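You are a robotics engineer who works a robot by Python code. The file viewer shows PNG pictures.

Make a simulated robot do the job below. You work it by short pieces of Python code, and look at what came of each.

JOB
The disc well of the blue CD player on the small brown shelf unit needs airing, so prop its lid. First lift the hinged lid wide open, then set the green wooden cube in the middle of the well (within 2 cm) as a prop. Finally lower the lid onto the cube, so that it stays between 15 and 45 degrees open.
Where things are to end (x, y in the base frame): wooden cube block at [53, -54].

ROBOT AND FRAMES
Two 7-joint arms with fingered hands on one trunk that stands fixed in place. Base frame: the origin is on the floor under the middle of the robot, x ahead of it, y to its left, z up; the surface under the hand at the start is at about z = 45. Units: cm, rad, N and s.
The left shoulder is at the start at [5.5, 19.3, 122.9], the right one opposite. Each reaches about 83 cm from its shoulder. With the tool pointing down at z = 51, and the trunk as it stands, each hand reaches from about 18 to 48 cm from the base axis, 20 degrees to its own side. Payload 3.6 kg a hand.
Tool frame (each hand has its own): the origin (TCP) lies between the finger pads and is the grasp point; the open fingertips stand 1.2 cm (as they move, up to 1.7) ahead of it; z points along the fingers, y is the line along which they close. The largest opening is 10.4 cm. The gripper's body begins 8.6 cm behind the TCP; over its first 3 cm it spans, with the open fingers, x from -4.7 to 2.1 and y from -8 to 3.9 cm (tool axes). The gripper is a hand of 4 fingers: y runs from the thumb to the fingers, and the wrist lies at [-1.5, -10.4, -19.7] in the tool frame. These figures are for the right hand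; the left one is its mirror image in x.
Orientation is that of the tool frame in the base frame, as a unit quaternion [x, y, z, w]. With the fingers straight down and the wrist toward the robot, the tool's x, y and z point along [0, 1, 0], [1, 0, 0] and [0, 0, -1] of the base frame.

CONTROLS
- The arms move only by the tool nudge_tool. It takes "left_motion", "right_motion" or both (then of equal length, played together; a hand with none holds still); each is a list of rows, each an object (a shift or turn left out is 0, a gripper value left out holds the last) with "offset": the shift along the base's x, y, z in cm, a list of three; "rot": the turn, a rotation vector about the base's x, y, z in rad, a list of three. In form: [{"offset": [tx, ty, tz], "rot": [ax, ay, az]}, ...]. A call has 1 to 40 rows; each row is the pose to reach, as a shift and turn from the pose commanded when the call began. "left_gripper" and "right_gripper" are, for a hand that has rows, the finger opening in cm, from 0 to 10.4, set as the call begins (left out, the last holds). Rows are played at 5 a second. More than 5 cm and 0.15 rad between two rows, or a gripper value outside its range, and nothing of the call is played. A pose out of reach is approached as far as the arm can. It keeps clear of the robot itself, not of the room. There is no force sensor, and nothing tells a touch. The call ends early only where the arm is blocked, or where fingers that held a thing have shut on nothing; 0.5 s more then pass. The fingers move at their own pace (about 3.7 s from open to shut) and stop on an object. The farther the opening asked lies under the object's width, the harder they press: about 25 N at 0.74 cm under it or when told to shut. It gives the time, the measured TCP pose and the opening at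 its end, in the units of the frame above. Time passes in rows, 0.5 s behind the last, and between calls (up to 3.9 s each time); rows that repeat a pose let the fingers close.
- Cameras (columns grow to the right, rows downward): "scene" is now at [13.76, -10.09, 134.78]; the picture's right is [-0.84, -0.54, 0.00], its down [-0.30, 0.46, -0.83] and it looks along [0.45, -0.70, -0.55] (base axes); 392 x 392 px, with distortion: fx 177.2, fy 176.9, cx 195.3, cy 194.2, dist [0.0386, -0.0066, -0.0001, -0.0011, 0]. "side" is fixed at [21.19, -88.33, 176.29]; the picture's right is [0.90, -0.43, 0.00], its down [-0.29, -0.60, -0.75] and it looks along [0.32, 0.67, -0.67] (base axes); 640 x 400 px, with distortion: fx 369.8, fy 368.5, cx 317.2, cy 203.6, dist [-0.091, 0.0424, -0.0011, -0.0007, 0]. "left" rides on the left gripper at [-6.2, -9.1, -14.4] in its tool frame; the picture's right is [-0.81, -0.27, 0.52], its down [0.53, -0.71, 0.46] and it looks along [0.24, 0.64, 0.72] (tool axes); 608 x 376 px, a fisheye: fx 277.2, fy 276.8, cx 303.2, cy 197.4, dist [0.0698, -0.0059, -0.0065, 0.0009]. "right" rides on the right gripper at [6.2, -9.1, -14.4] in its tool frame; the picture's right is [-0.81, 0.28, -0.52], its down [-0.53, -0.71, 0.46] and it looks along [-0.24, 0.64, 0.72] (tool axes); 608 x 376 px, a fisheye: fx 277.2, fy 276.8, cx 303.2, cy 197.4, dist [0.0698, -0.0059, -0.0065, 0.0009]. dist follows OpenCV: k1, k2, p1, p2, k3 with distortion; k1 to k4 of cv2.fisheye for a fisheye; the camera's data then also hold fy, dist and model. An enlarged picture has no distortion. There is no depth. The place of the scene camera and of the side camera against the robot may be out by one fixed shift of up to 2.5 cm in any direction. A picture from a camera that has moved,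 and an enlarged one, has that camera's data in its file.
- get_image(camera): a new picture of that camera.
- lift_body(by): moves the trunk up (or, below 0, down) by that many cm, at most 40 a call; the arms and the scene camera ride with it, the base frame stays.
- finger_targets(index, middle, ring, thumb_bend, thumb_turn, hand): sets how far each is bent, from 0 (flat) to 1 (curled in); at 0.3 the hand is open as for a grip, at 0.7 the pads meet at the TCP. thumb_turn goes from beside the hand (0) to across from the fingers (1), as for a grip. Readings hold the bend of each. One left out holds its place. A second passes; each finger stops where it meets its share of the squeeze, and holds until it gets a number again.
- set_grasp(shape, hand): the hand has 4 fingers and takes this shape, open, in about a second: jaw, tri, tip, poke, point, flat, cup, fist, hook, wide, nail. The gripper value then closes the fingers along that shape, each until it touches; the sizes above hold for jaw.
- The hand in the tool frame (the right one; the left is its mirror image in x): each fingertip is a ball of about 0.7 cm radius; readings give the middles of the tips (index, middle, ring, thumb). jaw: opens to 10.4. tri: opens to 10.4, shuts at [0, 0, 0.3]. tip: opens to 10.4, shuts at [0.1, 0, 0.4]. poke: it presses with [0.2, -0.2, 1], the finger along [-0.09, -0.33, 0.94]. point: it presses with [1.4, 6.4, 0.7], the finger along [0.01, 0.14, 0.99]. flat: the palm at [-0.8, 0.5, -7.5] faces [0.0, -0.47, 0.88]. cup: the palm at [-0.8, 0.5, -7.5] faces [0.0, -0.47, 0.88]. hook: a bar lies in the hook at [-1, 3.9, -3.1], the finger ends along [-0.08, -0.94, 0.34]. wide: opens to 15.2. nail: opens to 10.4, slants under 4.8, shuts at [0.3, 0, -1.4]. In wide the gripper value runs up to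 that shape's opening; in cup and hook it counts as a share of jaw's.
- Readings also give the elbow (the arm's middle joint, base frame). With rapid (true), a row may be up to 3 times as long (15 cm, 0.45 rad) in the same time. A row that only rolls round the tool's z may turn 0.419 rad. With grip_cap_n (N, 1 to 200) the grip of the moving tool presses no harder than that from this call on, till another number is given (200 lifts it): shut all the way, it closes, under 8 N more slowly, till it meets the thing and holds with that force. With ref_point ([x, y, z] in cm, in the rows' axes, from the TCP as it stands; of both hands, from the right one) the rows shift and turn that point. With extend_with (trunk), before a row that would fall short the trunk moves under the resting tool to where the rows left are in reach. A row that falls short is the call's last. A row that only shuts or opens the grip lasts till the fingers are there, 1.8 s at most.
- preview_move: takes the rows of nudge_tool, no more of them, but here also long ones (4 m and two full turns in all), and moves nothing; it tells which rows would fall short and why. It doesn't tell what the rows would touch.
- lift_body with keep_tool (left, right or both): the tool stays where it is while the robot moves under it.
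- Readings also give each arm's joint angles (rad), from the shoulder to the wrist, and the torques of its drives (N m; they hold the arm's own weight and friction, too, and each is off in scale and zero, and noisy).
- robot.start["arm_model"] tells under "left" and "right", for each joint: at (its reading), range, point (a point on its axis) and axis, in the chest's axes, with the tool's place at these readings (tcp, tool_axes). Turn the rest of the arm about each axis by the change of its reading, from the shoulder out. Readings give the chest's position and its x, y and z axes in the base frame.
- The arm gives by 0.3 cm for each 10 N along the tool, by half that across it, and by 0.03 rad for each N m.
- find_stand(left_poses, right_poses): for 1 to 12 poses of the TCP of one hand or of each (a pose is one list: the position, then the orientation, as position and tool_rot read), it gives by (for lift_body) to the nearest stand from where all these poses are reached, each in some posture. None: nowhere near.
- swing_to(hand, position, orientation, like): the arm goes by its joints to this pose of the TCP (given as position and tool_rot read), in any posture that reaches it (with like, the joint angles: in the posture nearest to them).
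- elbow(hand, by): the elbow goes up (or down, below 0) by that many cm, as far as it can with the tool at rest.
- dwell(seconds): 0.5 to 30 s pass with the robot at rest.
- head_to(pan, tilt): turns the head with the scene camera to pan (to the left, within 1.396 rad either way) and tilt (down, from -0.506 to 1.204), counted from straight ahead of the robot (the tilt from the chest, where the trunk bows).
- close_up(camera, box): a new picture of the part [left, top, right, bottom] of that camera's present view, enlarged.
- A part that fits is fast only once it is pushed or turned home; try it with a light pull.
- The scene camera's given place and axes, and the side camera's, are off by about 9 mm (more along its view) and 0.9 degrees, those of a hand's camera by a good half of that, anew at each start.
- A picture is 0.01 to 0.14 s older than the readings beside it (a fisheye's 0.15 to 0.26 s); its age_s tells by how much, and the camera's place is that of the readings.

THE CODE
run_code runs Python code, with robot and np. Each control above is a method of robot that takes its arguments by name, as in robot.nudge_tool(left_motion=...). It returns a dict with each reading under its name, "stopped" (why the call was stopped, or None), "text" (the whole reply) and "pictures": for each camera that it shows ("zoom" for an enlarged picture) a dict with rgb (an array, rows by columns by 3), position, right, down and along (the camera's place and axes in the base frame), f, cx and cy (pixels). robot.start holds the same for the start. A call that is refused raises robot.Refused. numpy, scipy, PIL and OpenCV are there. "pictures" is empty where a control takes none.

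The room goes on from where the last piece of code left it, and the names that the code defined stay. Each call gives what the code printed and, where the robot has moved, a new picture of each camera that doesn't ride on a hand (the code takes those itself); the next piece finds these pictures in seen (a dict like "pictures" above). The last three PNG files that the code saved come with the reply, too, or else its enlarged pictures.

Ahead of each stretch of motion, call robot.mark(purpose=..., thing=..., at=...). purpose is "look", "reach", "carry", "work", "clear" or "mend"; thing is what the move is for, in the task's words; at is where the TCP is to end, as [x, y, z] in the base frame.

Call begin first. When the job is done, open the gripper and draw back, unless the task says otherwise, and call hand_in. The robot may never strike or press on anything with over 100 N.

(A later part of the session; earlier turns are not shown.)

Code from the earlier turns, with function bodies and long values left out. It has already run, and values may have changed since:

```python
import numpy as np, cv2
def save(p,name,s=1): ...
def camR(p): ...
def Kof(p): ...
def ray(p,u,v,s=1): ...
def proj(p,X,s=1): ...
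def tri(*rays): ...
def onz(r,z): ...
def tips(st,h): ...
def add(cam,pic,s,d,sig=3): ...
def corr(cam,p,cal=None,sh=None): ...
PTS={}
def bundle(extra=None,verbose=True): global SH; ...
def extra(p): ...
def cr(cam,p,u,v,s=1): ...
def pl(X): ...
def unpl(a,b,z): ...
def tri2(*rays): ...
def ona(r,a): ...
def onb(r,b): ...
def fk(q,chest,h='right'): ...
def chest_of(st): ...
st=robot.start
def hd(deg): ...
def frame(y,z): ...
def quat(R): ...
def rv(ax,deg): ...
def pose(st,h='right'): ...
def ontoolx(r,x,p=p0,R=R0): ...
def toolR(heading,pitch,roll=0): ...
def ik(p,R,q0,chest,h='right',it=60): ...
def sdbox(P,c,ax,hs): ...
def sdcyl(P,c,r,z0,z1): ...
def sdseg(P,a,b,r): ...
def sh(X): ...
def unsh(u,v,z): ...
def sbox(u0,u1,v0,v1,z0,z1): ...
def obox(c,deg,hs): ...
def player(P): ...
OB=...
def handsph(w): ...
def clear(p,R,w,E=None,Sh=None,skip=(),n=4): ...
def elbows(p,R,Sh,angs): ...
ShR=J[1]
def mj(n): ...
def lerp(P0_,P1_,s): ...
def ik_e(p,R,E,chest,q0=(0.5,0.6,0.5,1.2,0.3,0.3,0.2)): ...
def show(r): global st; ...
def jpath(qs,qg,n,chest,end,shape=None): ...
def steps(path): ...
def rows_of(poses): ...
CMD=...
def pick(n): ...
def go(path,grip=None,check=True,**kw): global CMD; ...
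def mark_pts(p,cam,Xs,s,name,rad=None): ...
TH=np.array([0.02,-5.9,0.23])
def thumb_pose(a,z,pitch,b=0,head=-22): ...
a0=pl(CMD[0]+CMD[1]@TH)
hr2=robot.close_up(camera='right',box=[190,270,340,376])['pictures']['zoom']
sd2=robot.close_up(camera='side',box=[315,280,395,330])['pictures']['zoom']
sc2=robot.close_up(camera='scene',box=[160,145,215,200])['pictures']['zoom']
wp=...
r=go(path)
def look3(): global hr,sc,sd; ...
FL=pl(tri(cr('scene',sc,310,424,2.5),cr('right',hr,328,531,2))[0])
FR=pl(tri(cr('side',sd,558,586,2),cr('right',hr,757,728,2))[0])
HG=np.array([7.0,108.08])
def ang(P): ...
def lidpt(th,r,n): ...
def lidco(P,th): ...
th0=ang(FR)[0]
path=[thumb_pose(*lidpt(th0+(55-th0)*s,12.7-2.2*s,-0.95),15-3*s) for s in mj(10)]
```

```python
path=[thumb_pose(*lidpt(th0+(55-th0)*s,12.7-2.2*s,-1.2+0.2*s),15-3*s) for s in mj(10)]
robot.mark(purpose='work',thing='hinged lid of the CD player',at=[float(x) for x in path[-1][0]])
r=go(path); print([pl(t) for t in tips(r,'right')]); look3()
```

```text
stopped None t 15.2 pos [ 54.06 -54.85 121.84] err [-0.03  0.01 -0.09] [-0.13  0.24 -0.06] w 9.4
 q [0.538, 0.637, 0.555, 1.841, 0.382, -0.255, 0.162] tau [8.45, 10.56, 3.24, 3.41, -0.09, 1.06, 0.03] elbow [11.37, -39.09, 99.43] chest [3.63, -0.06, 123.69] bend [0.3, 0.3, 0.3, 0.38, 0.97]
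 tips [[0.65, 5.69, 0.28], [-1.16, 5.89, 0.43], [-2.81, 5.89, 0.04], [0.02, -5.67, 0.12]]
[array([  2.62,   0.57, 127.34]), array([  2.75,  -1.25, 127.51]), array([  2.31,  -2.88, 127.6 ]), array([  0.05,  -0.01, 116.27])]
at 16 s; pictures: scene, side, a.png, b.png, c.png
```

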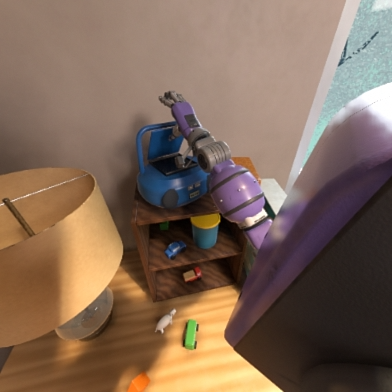

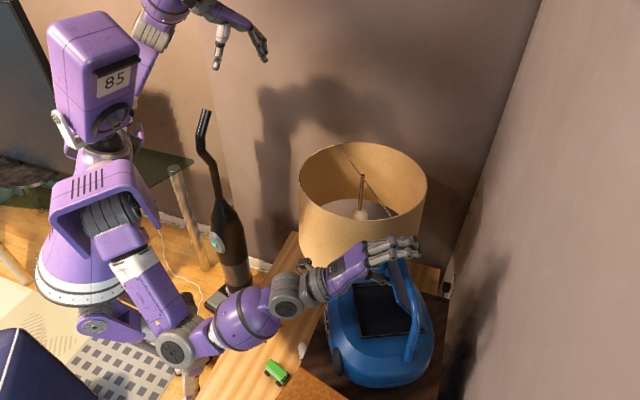

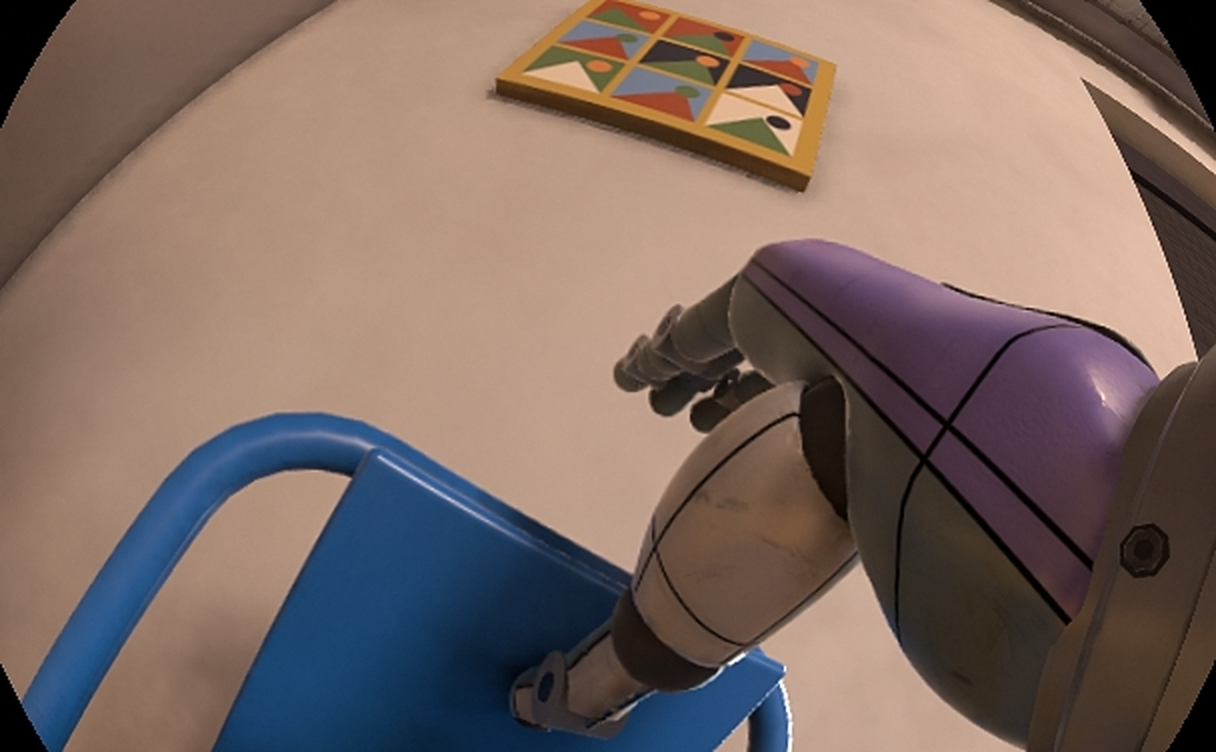

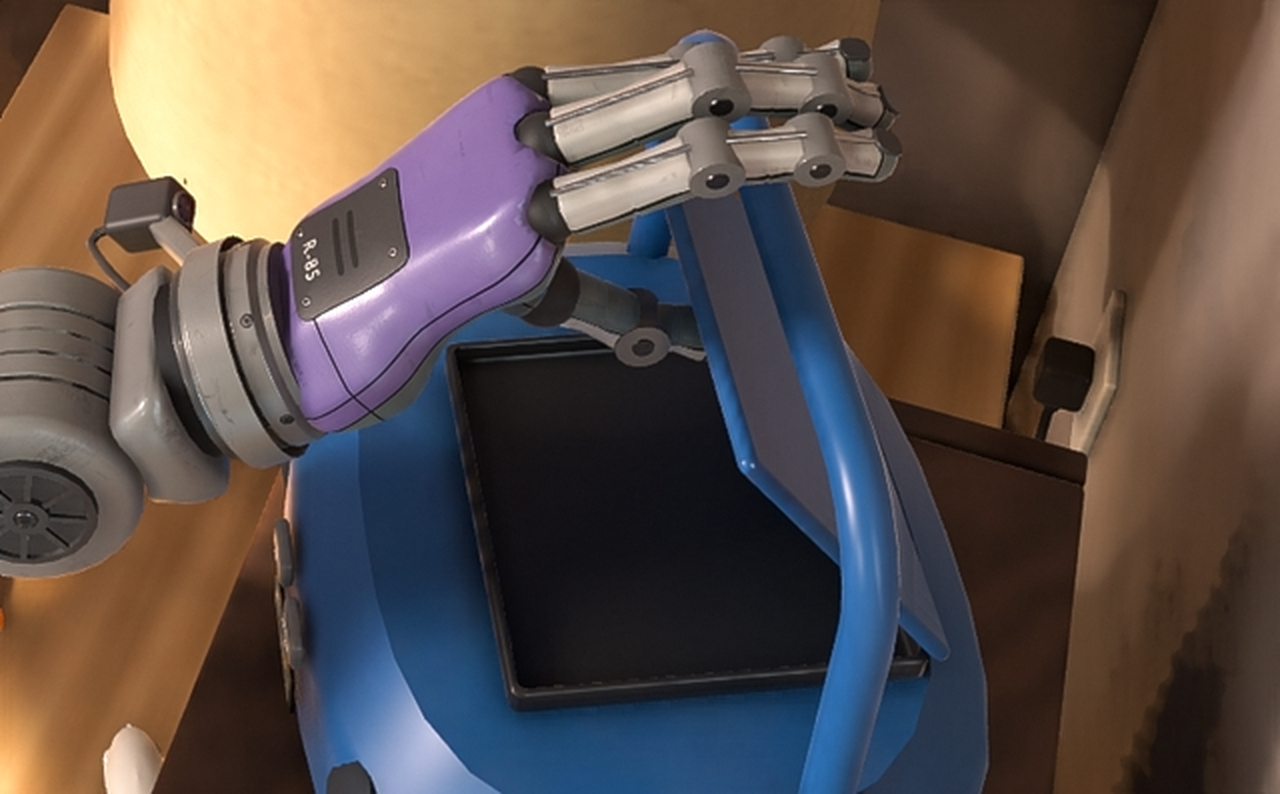

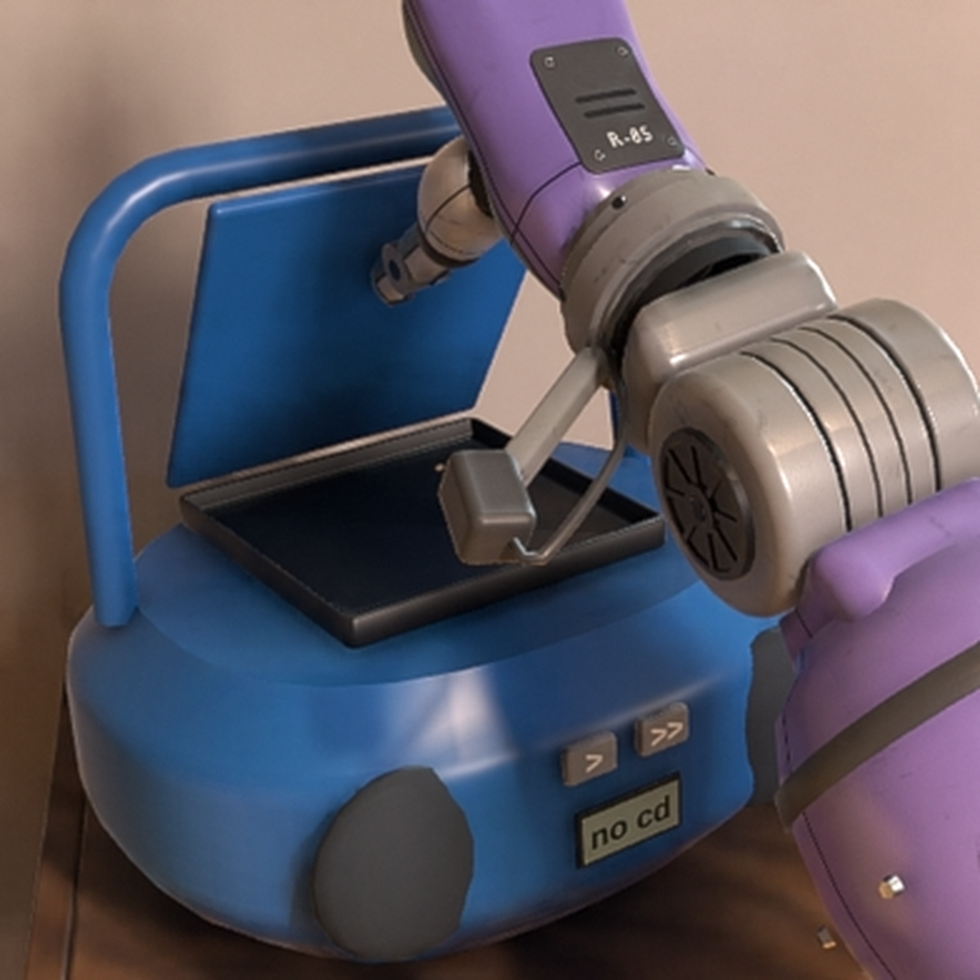

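```python
print(ang(onb(cr('side',sd,745,465,2),-6.63)),ang(onb(cr('scene',sc,214,208,2.5),6.63)))
path=[thumb_pose(*lidpt(55+7*s,10.5,-1.0),12) for s in (0.25,0.5,0.75,0.92,1)]
robot.mark(purpose='work',thing='hinged lid of the CD player',at=[float(x) for x in path[-1][0]])
r=go(path); print([pl(t) for t in tips(r,'right')]); look3()
for th in (54,56,58,60,62,64): print(th,proj(corr('side',sd),unpl(lidpt(th,14,0)[0],-6.63,lidpt(th,14,0)[1]),2))
```

```text
(np.float64(54.82677124546495), np.float64(13.869954121900507)) (np.float64(55.44298915948685), np.float64(14.039754041524521))
stopped None t 17.9 pos [ 54.93 -55.27 122.75] err [-0.13 -0.05  0.05] [-0.13  0.24 -0.06] w 9.9
 q [0.585, 0.66, 0.529, 1.805, 0.382, -0.26, 0.162] tau [9.17, 10.32, 3.51, 3.46, -0.08, 1.01, 0.02] elbow [12.55, -39.38, 100.51] chest [3.62, -0.05, 123.69] bend [0.3, 0.3, 0.3, 0.28, 0.98]
 tips [[0.65, 5.69, 0.28], [-1.16, 5.89, 0.43], [-2.81, 5.89, 0.04], [-0.05, -6.07, 0.06]]
[array([  3.58,   0.47, 128.25]), array([  3.71,  -1.34, 128.42]), array([  3.27,  -2.98, 128.51]), array([  0.86,  -0.18, 116.8 ])]
54 [[736.29 466.08]]
56 [[752.1  459.14]]
58 [[768.25 452.44]]
60 [[784.72 445.98]]
62 [[801.48 439.78]]
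64 [[818.5  433.86]]
at 18 s; pictures: scene, side, a.png, b.png, c.png
```

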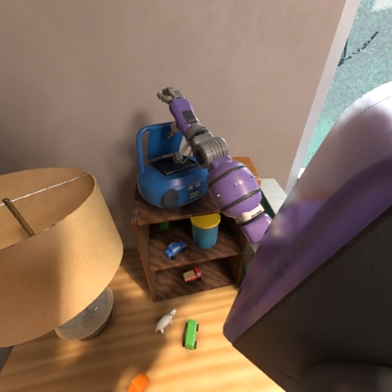

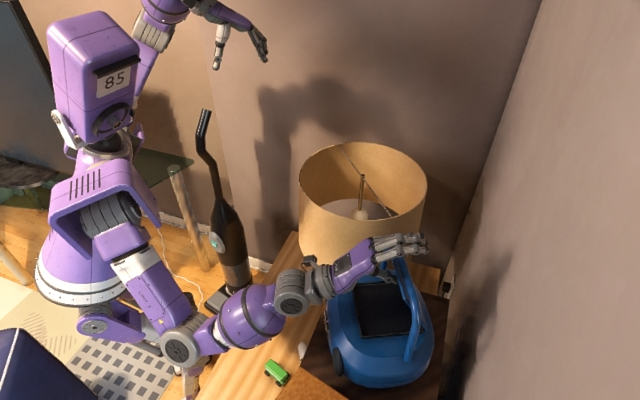

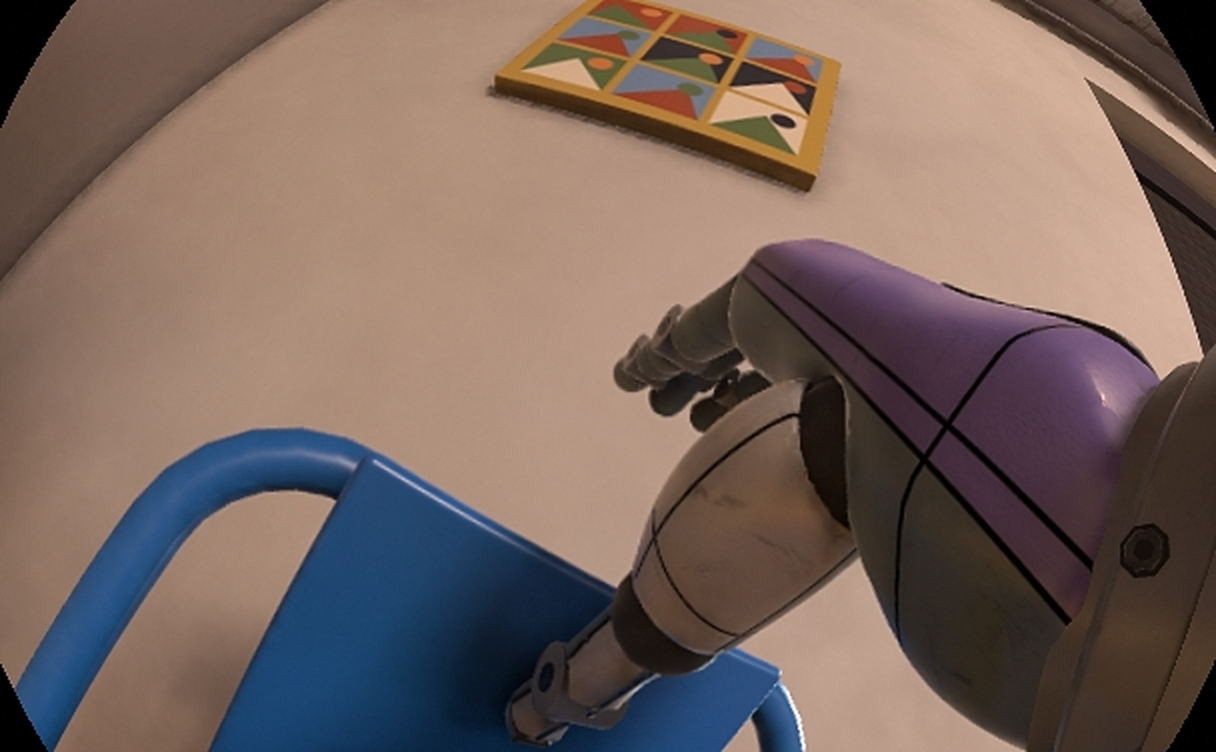

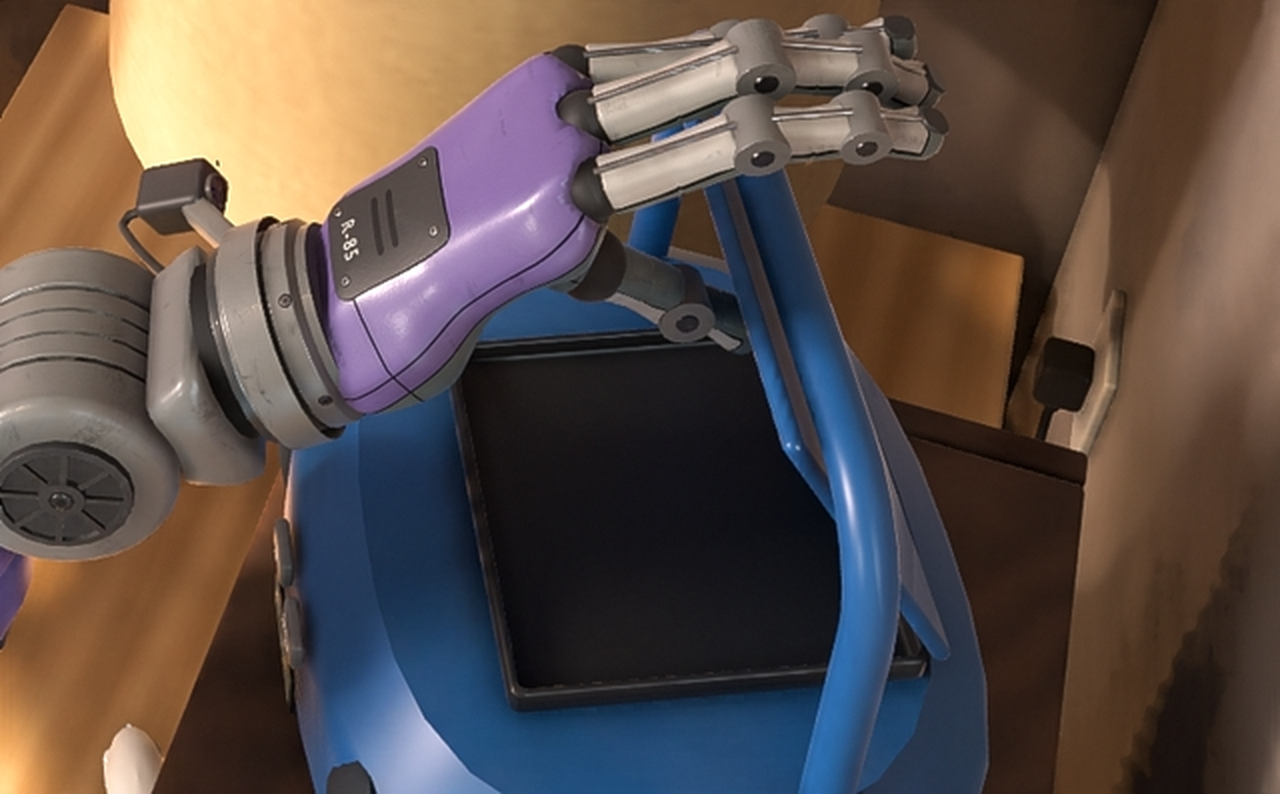

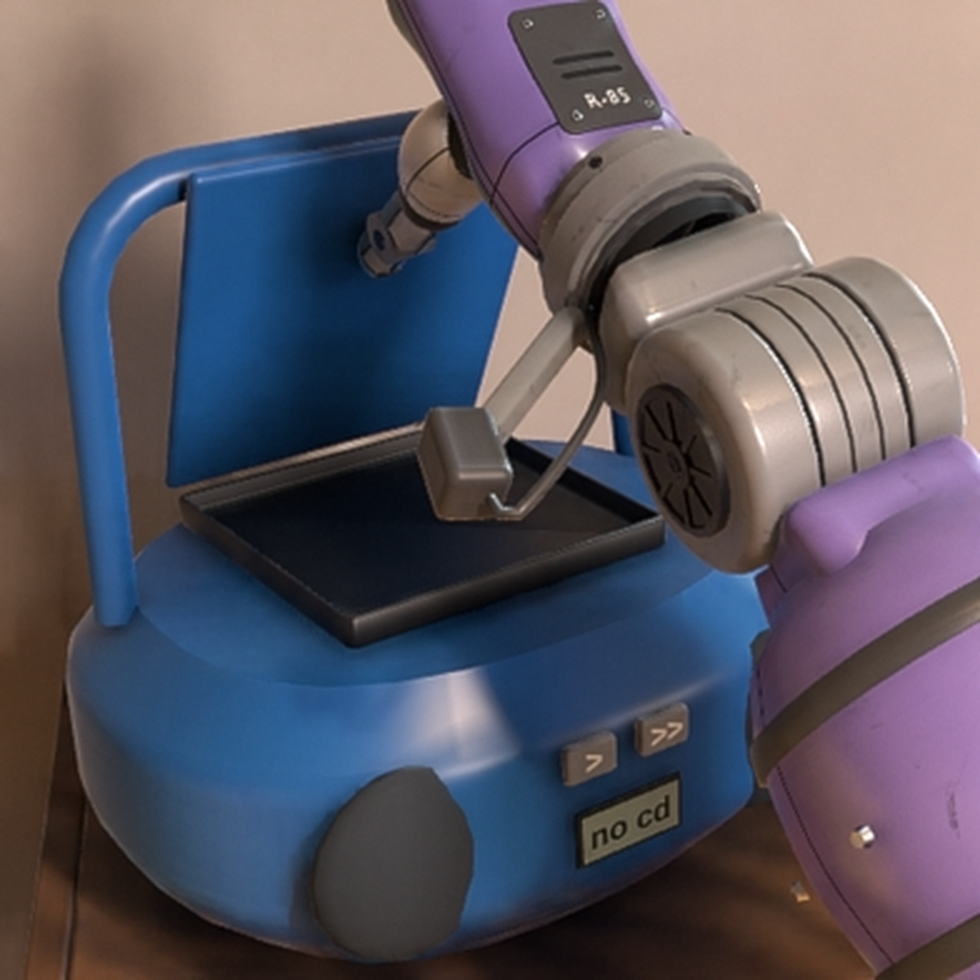

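```python
zA=robot.close_up(camera='side',box=[380,275,430,310])['pictures']['zoom']
path=[thumb_pose(*lidpt(62+2.4*s,10.5,-1.0),12) for s in (0.5,1)]
robot.mark(purpose='work',thing='hinged lid of the CD player',at=[float(x) for x in path[-1][0]])
r=go(path); print([pl(t) for t in tips(r,'right')]); look3()
zB=robot.close_up(camera='side',box=[380,275,430,310])['pictures']['zoom']
save(np.vstack([zA['rgb'],zB['rgb']]),'a.png',1.5)
```

```text
stopped None t 18.8 pos [ 55.48 -55.38 122.77] err [ 0.07 -0.03 -0.17] [-0.11  0.24  0.17] w 9.71
 q [0.599, 0.665, 0.518, 1.792, 0.38, -0.262, 0.162] tau [9.71, 9.82, 3.55, 3.48, -0.02, 1.25, 0.04] elbow [13.04, -39.77, 100.17] chest [3.63, -0.06, 123.68] bend [0.3, 0.3, 0.3, 0.35, 0.97]
 tips [[0.65, 5.69, 0.28], [-1.16, 5.89, 0.43], [-2.81, 5.89, 0.04], [-0.01, -5.89, 0.21]]
[array([  4.14,   0.56, 128.27]), array([  4.27,  -1.25, 128.44]), array([  3.84,  -2.89, 128.53]), array([  1.6 ,  -0.06, 116.97])]
at 19 s; pictures: scene, side, b.png, c.png, a.png
```

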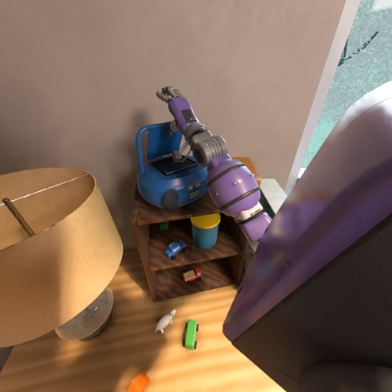

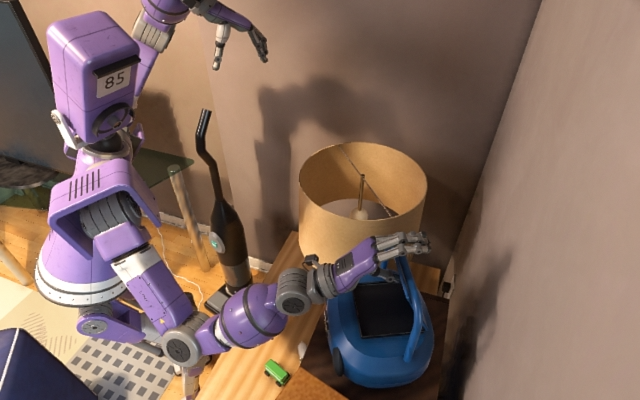

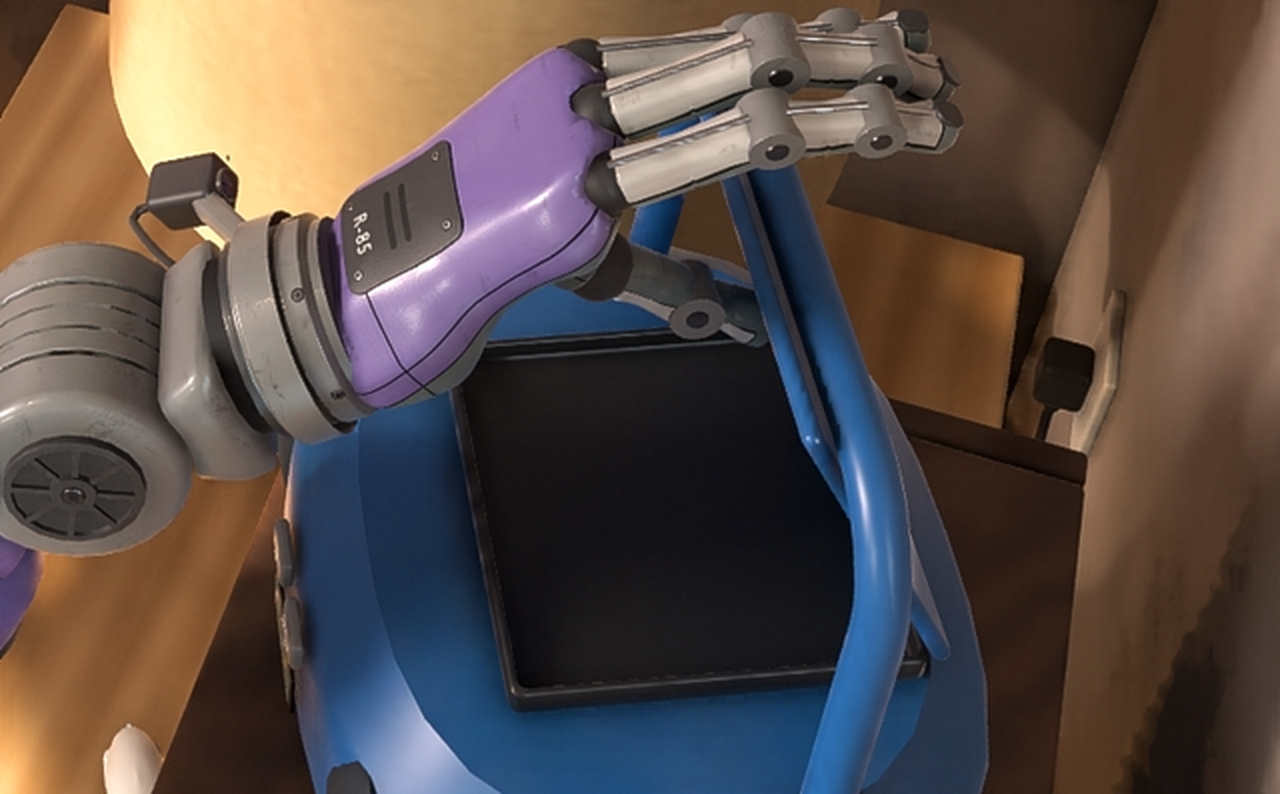

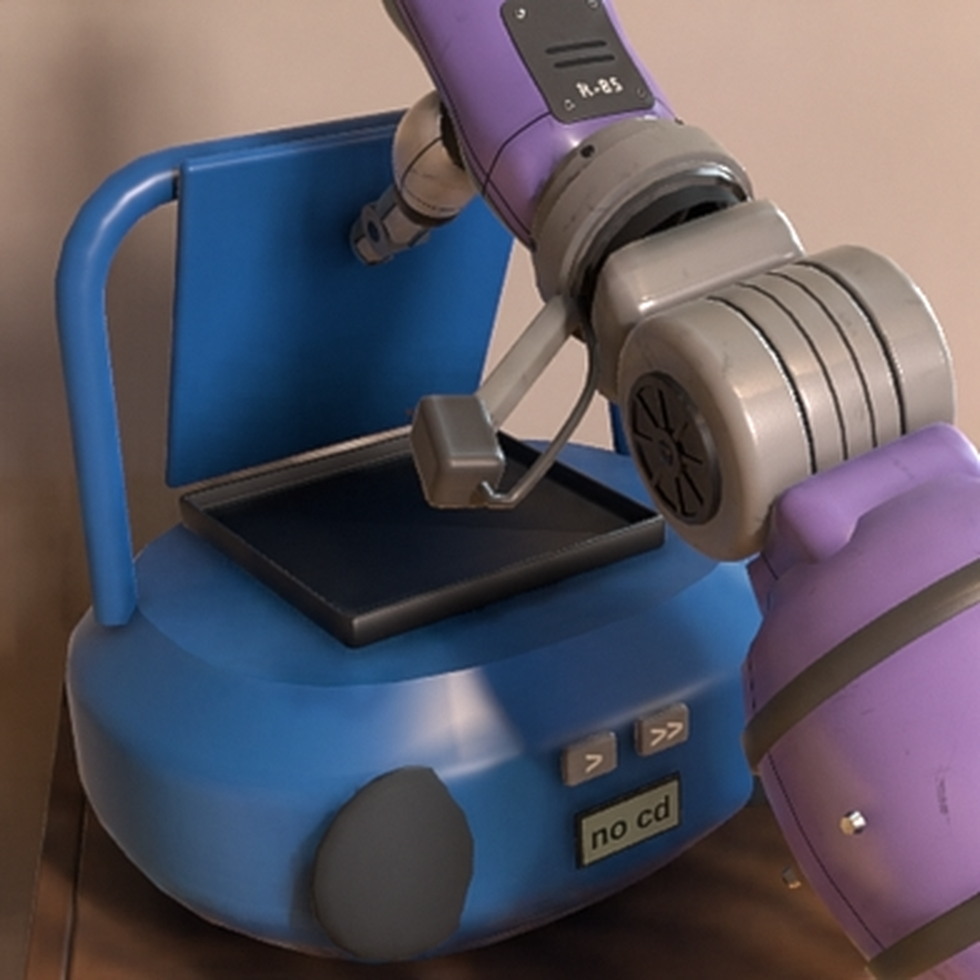

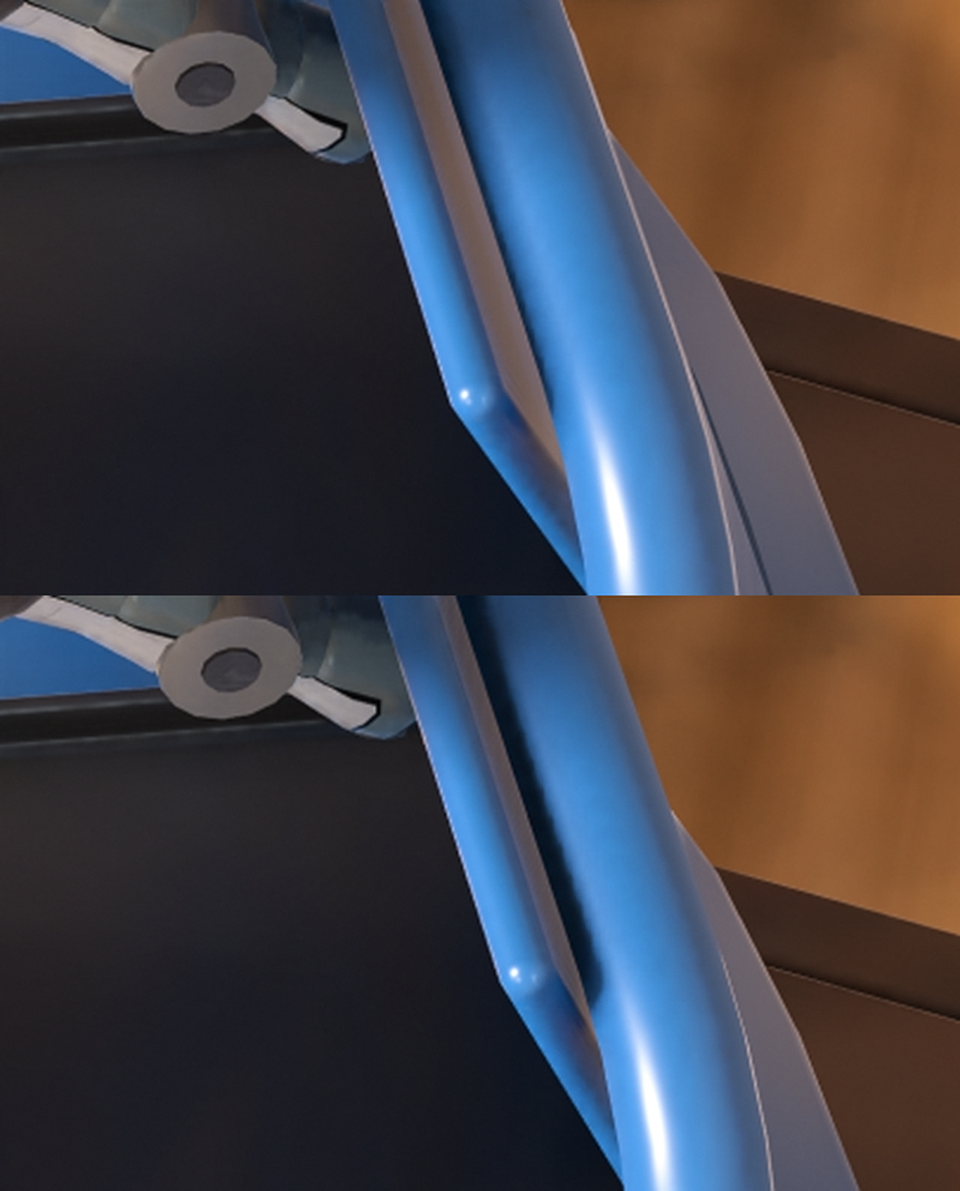

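```python
path=[thumb_pose(*lidpt(64.4+(76-64.4)*s,10.5,-1.0),12-2*s) for s in mj(6)]
p,R=thumb_pose(*lidpt(95,10.5,-1.0),8); print(clear(p,R,10.4,elbows(p,R,ShR,(30,))[0],ShR,skip=('handle',)))
robot.mark(purpose='work',thing='hinged lid of the CD player',at=[float(x) for x in path[-1][0]])
r=go(path); print([pl(t) for t in tips(r,'right')]); look3()
for th in (70,72,74,76,78): print(th,proj(corr('side',sd),unpl(lidpt(th,14,0)[0],-6.63,lidpt(th,14,0)[1]),2),proj(corr('scene',sc),unpl(lidpt(th,14,0)[0],6.63,lidpt(th,14,0)[1]),2.5))
```

```text
[(4.3, 'back', 'ring'), (5.1, 'box', 'fore'), (5.5, 'player', 'fore'), (8.4, 'diaper', 'elbow')]
stopped None t 20.5 pos [ 56.94 -56.   123.83] err [-0.09 -0.07 -0.05] [0.26 0.17 0.06] w 9.38
 q [0.67, 0.677, 0.473, 1.712, 0.375, -0.206, 0.155] tau [10.21, 10.67, 3.28, 3.39, 0.03, 1.0, 0.05] elbow [14.43, -39.96, 101.0] chest [3.62, -0.05, 123.69] bend [0.3, 0.3, 0.3, 0.38, 0.97]
 tips [[0.65, 5.69, 0.28], [-1.16, 5.89, 0.43], [-2.81, 5.89, 0.04], [-0.09, -5.66, 0.11]]
[array([  5.53,   0.45, 129.38]), array([  5.66,  -1.37, 129.55]), array([  5.22,  -3.01, 129.61]), array([  3.32,  -0.19, 118.24])]
70 [[870.89 417.83]] [[161.85 135.2 ]]
72 [[888.68 413.1 ]] [[154.9 127.3]]
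74 [[906.6 408.7]] [[148.03 119.96]]
76 [[924.6  404.64]] [[141.24 113.22]]
78 [[942.66 400.91]] [[134.56 107.06]]
at 22 s; pictures: scene, side, a.png, b.png, c.png
```

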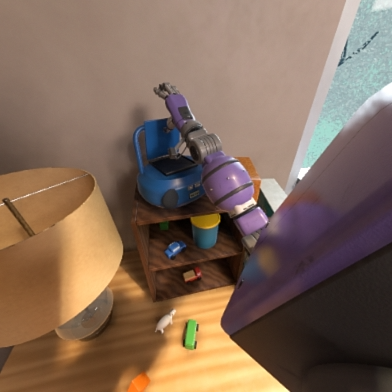

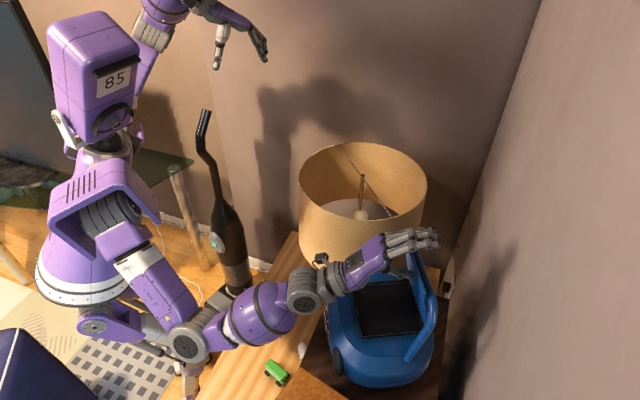

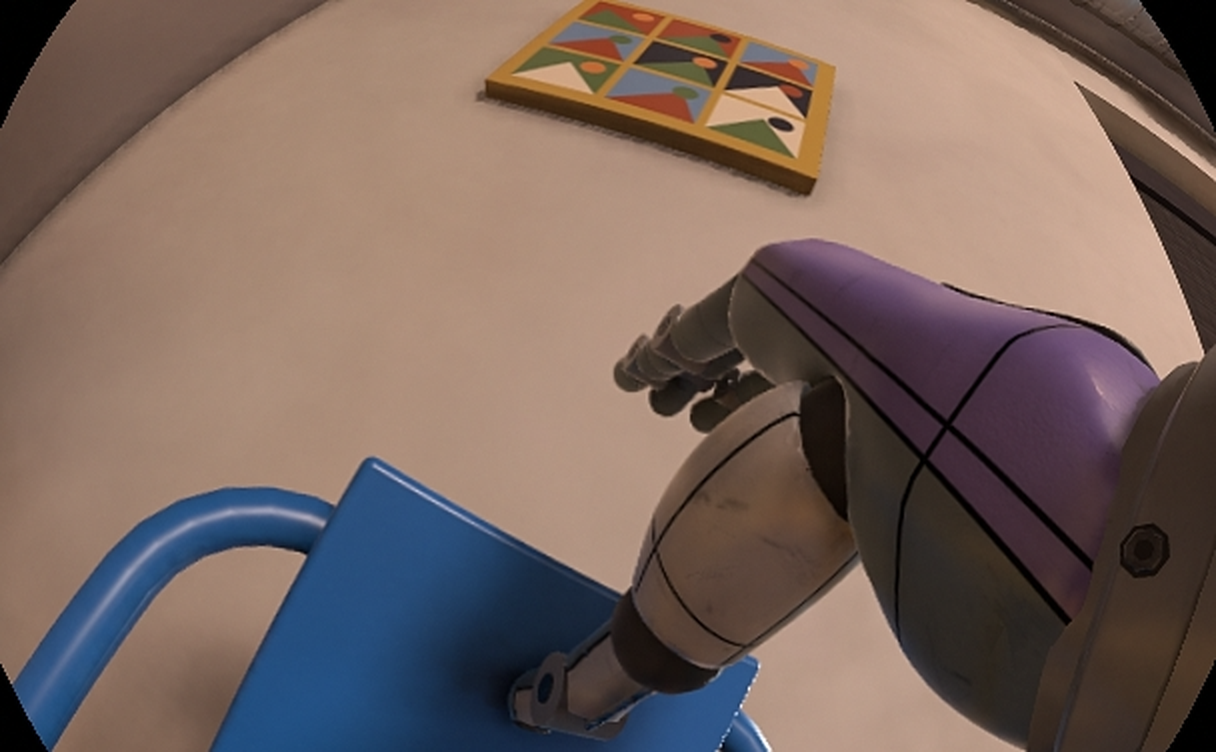

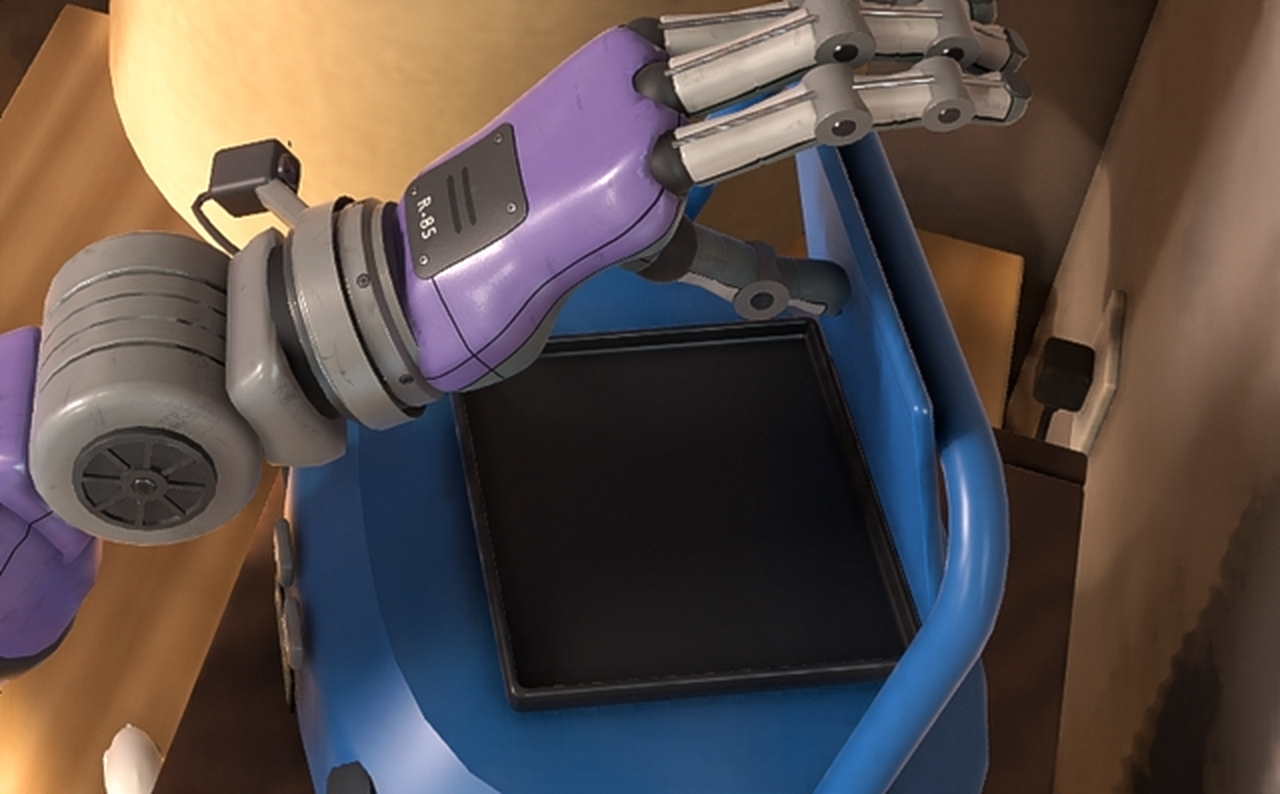

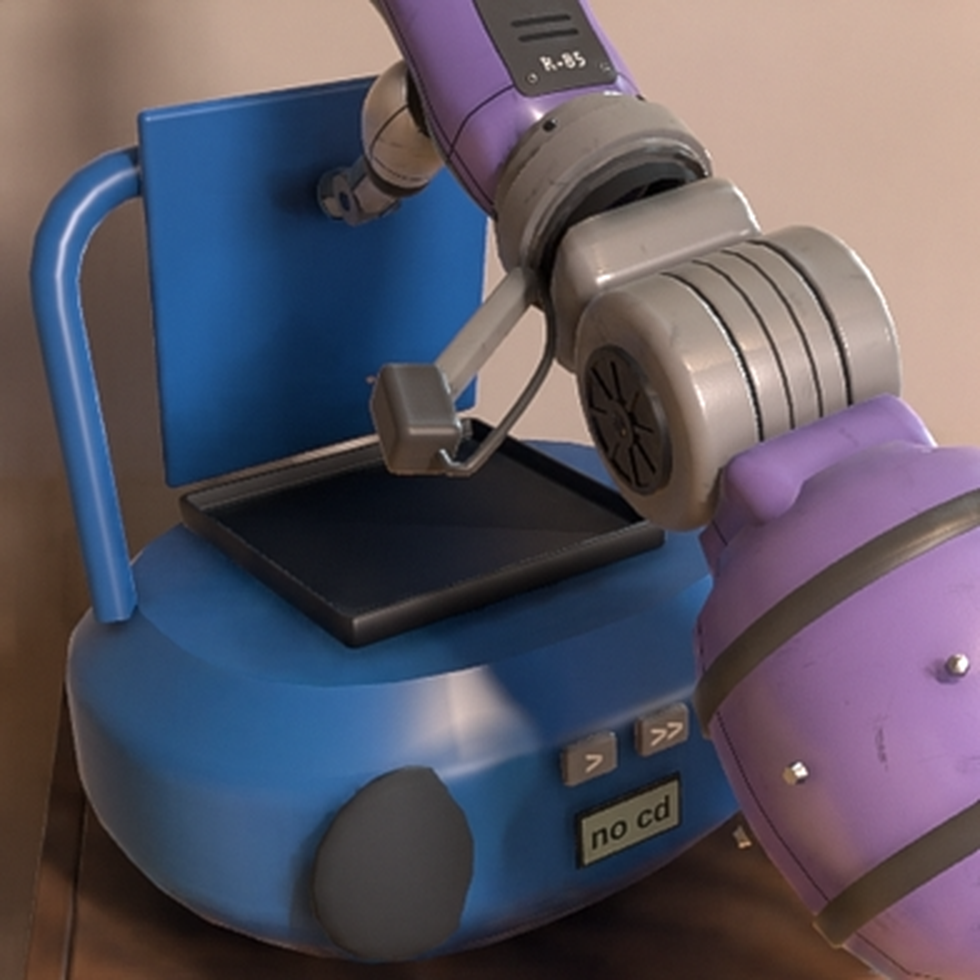

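```python
path=[thumb_pose(*lidpt(76+6*s,10.5,-1.0),10) for s in (0.3,0.7,1)]
robot.mark(purpose='work',thing='hinged lid of the CD player',at=[float(x) for x in path[-1][0]])
r=go(path); print([pl(t) for t in tips(r,'right')]); look3()
for th in (78,80,82): print(th,proj(corr('side',sd),unpl(lidpt(th,14,0)[0],-6.63,lidpt(th,14,0)[1]),2),proj(corr('scene',sc),unpl(lidpt(th,14,0)[0],6.63,lidpt(th,14,0)[1]),2.5))
```

```text
stopped None t 22.8 pos [ 57.85 -56.36 124.13] err [-0.17 -0.07 -0.06] [0.01 0.11 0.06] w 9.38
 q [0.709, 0.695, 0.442, 1.665, 0.375, -0.188, 0.154] tau [11.03, 10.83, 3.46, 3.17, -0.09, 1.04, 0.03] elbow [15.3, -40.05, 101.51] chest [3.6, -0.04, 123.69] bend [0.3, 0.3, 0.3, 0.38, 0.97]
 tips [[0.65, 5.69, 0.28], [-1.16, 5.89, 0.43], [-2.81, 5.89, 0.04], [0.14, -5.68, 0.1]]
[array([  6.5 ,   0.44, 129.68]), array([  6.62,  -1.37, 129.85]), array([  6.18,  -3.01, 129.92]), array([  4.31,  -0.  , 118.52])]
78 [[942.66 400.91]] [[134.33 107.53]]
80 [[960.75 397.54]] [[127.77 101.97]]
82 [[978.82 394.52]] [[121.33  97.  ]]
at 24 s; pictures: scene, side, a.png, b.png, c.png
```

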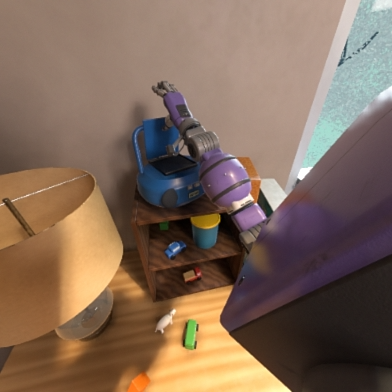

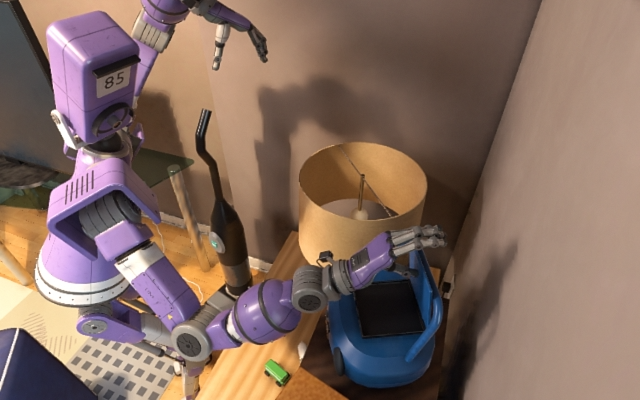

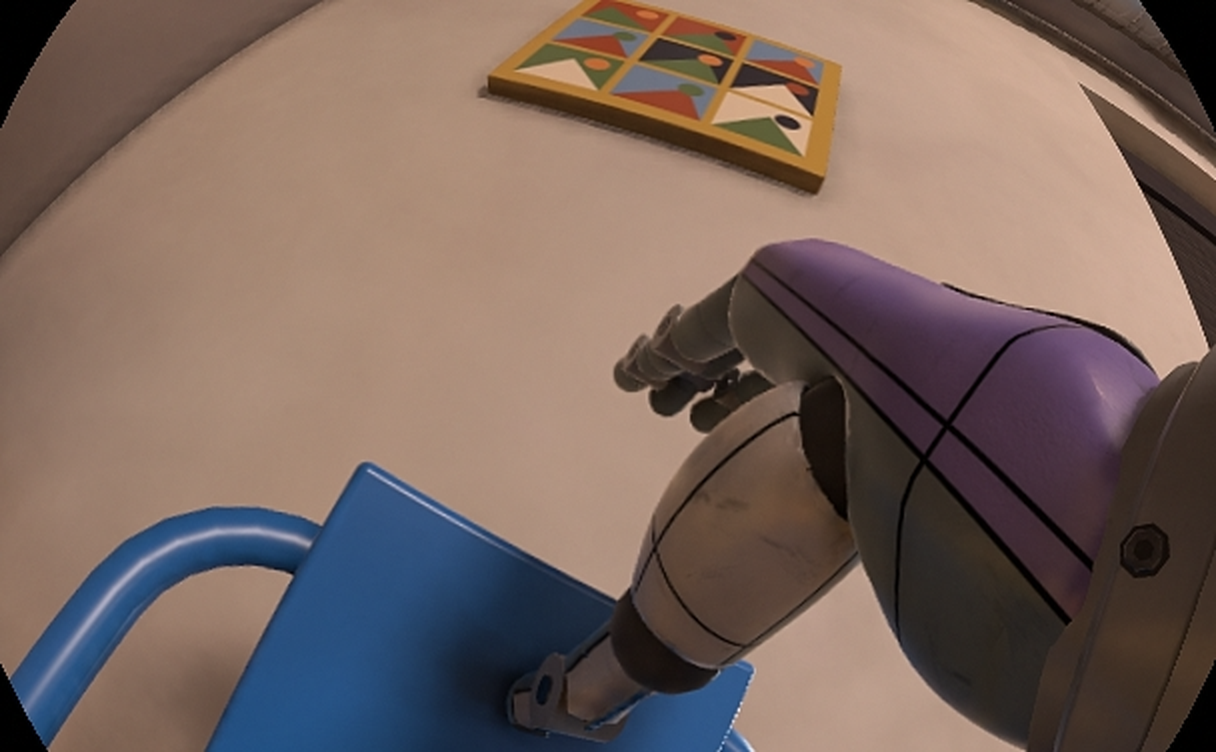

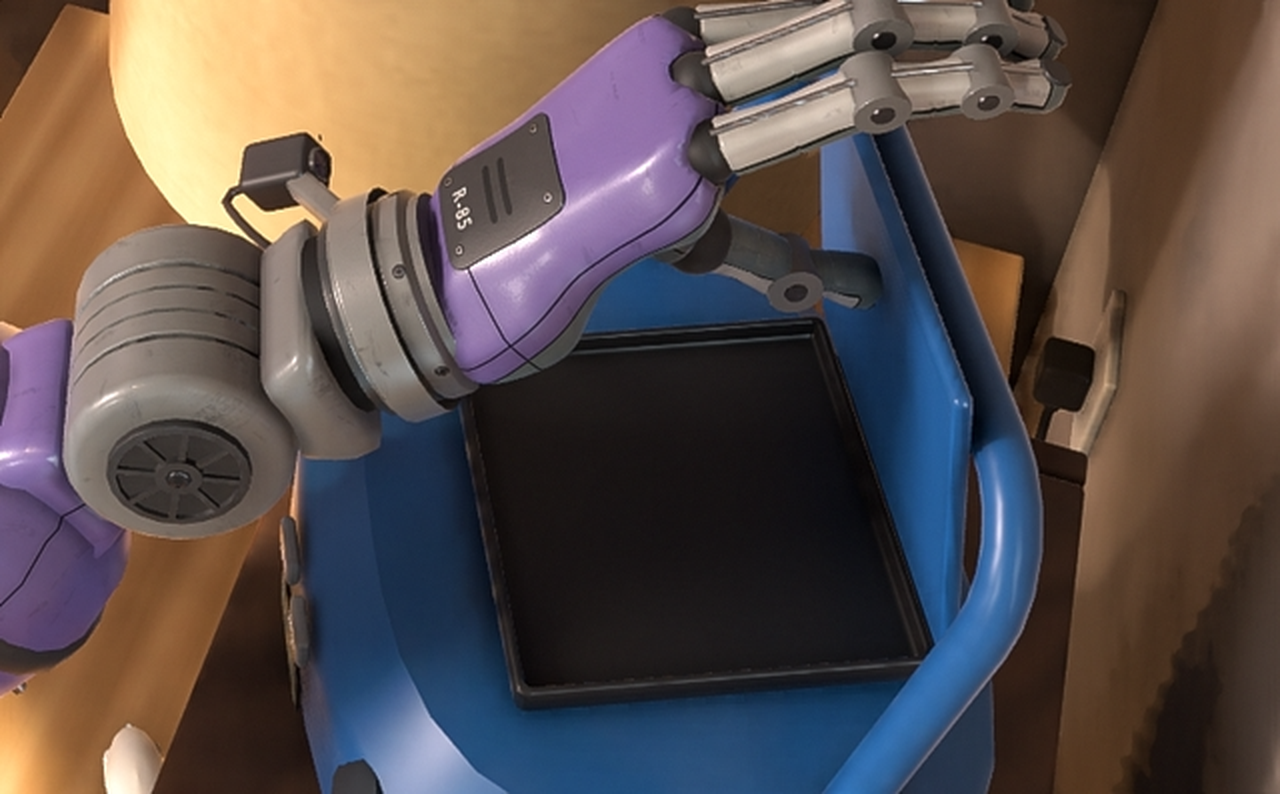

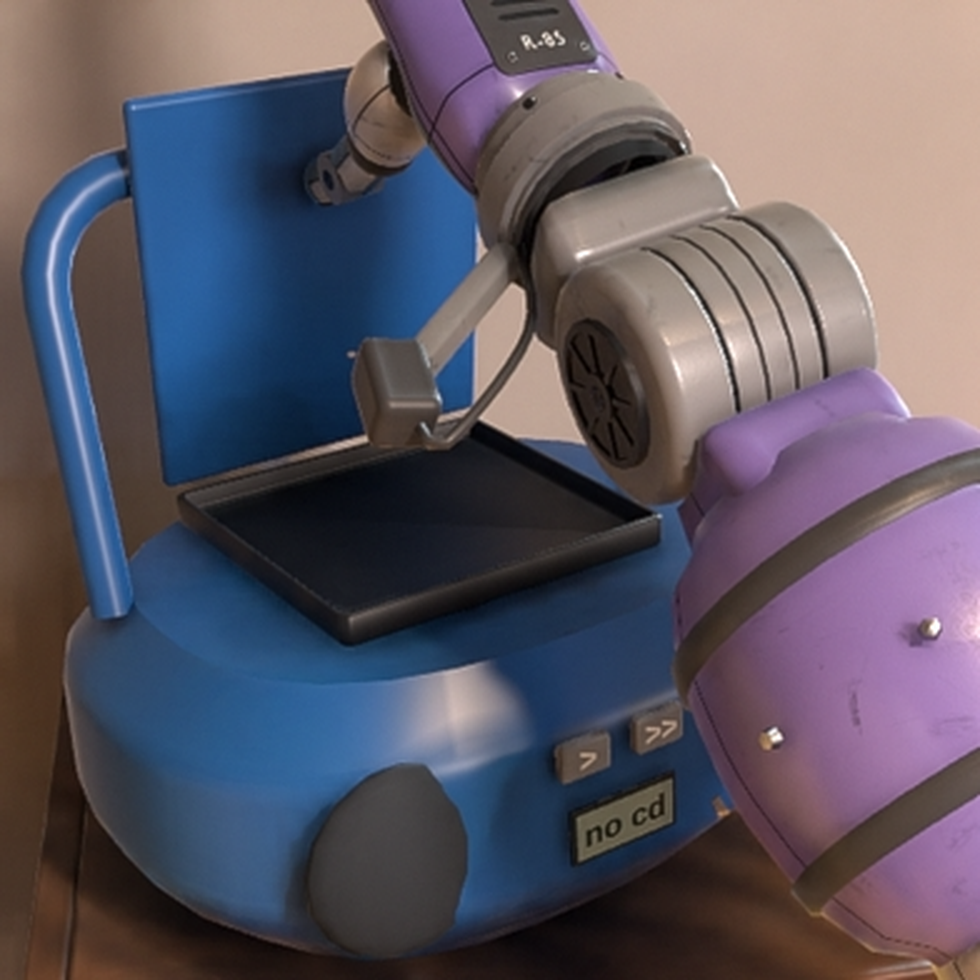

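```python
path=[thumb_pose(*lidpt(82-16*s,10.5,-1.0),10) for s in mj(5)]
robot.mark(purpose='clear',thing='hinged lid of the CD player',at=[float(x) for x in path[-1][0]])
r=go(path); print([pl(t) for t in tips(r,'right')]); look3()
```

```text
stopped None t 25.5 pos [ 55.38 -55.35 123.06] err [-0.08  0.01 -0.06] [-0.08 -0.17  0.24] w 10.03
 q [0.602, 0.653, 0.515, 1.775, 0.374, -0.201, 0.157] tau [8.75, 9.78, 3.31, 3.44, -0.02, 0.94, 0.05] elbow [13.03, -39.24, 100.0] chest [3.62, -0.05, 123.69] bend [0.3, 0.3, 0.3, 0.19, 0.97]
 tips [[0.65, 5.69, 0.28], [-1.16, 5.89, 0.43], [-2.81, 5.89, 0.04], [-0.01, -5.91, 0.16]]
[array([  3.8 ,   0.55, 128.62]), array([  3.93,  -1.27, 128.79]), array([  3.5 ,  -2.91, 128.86]), array([  1.69,  -0.05, 117.21])]
at 26 s; pictures: scene, side, a.png, b.png, c.png
```

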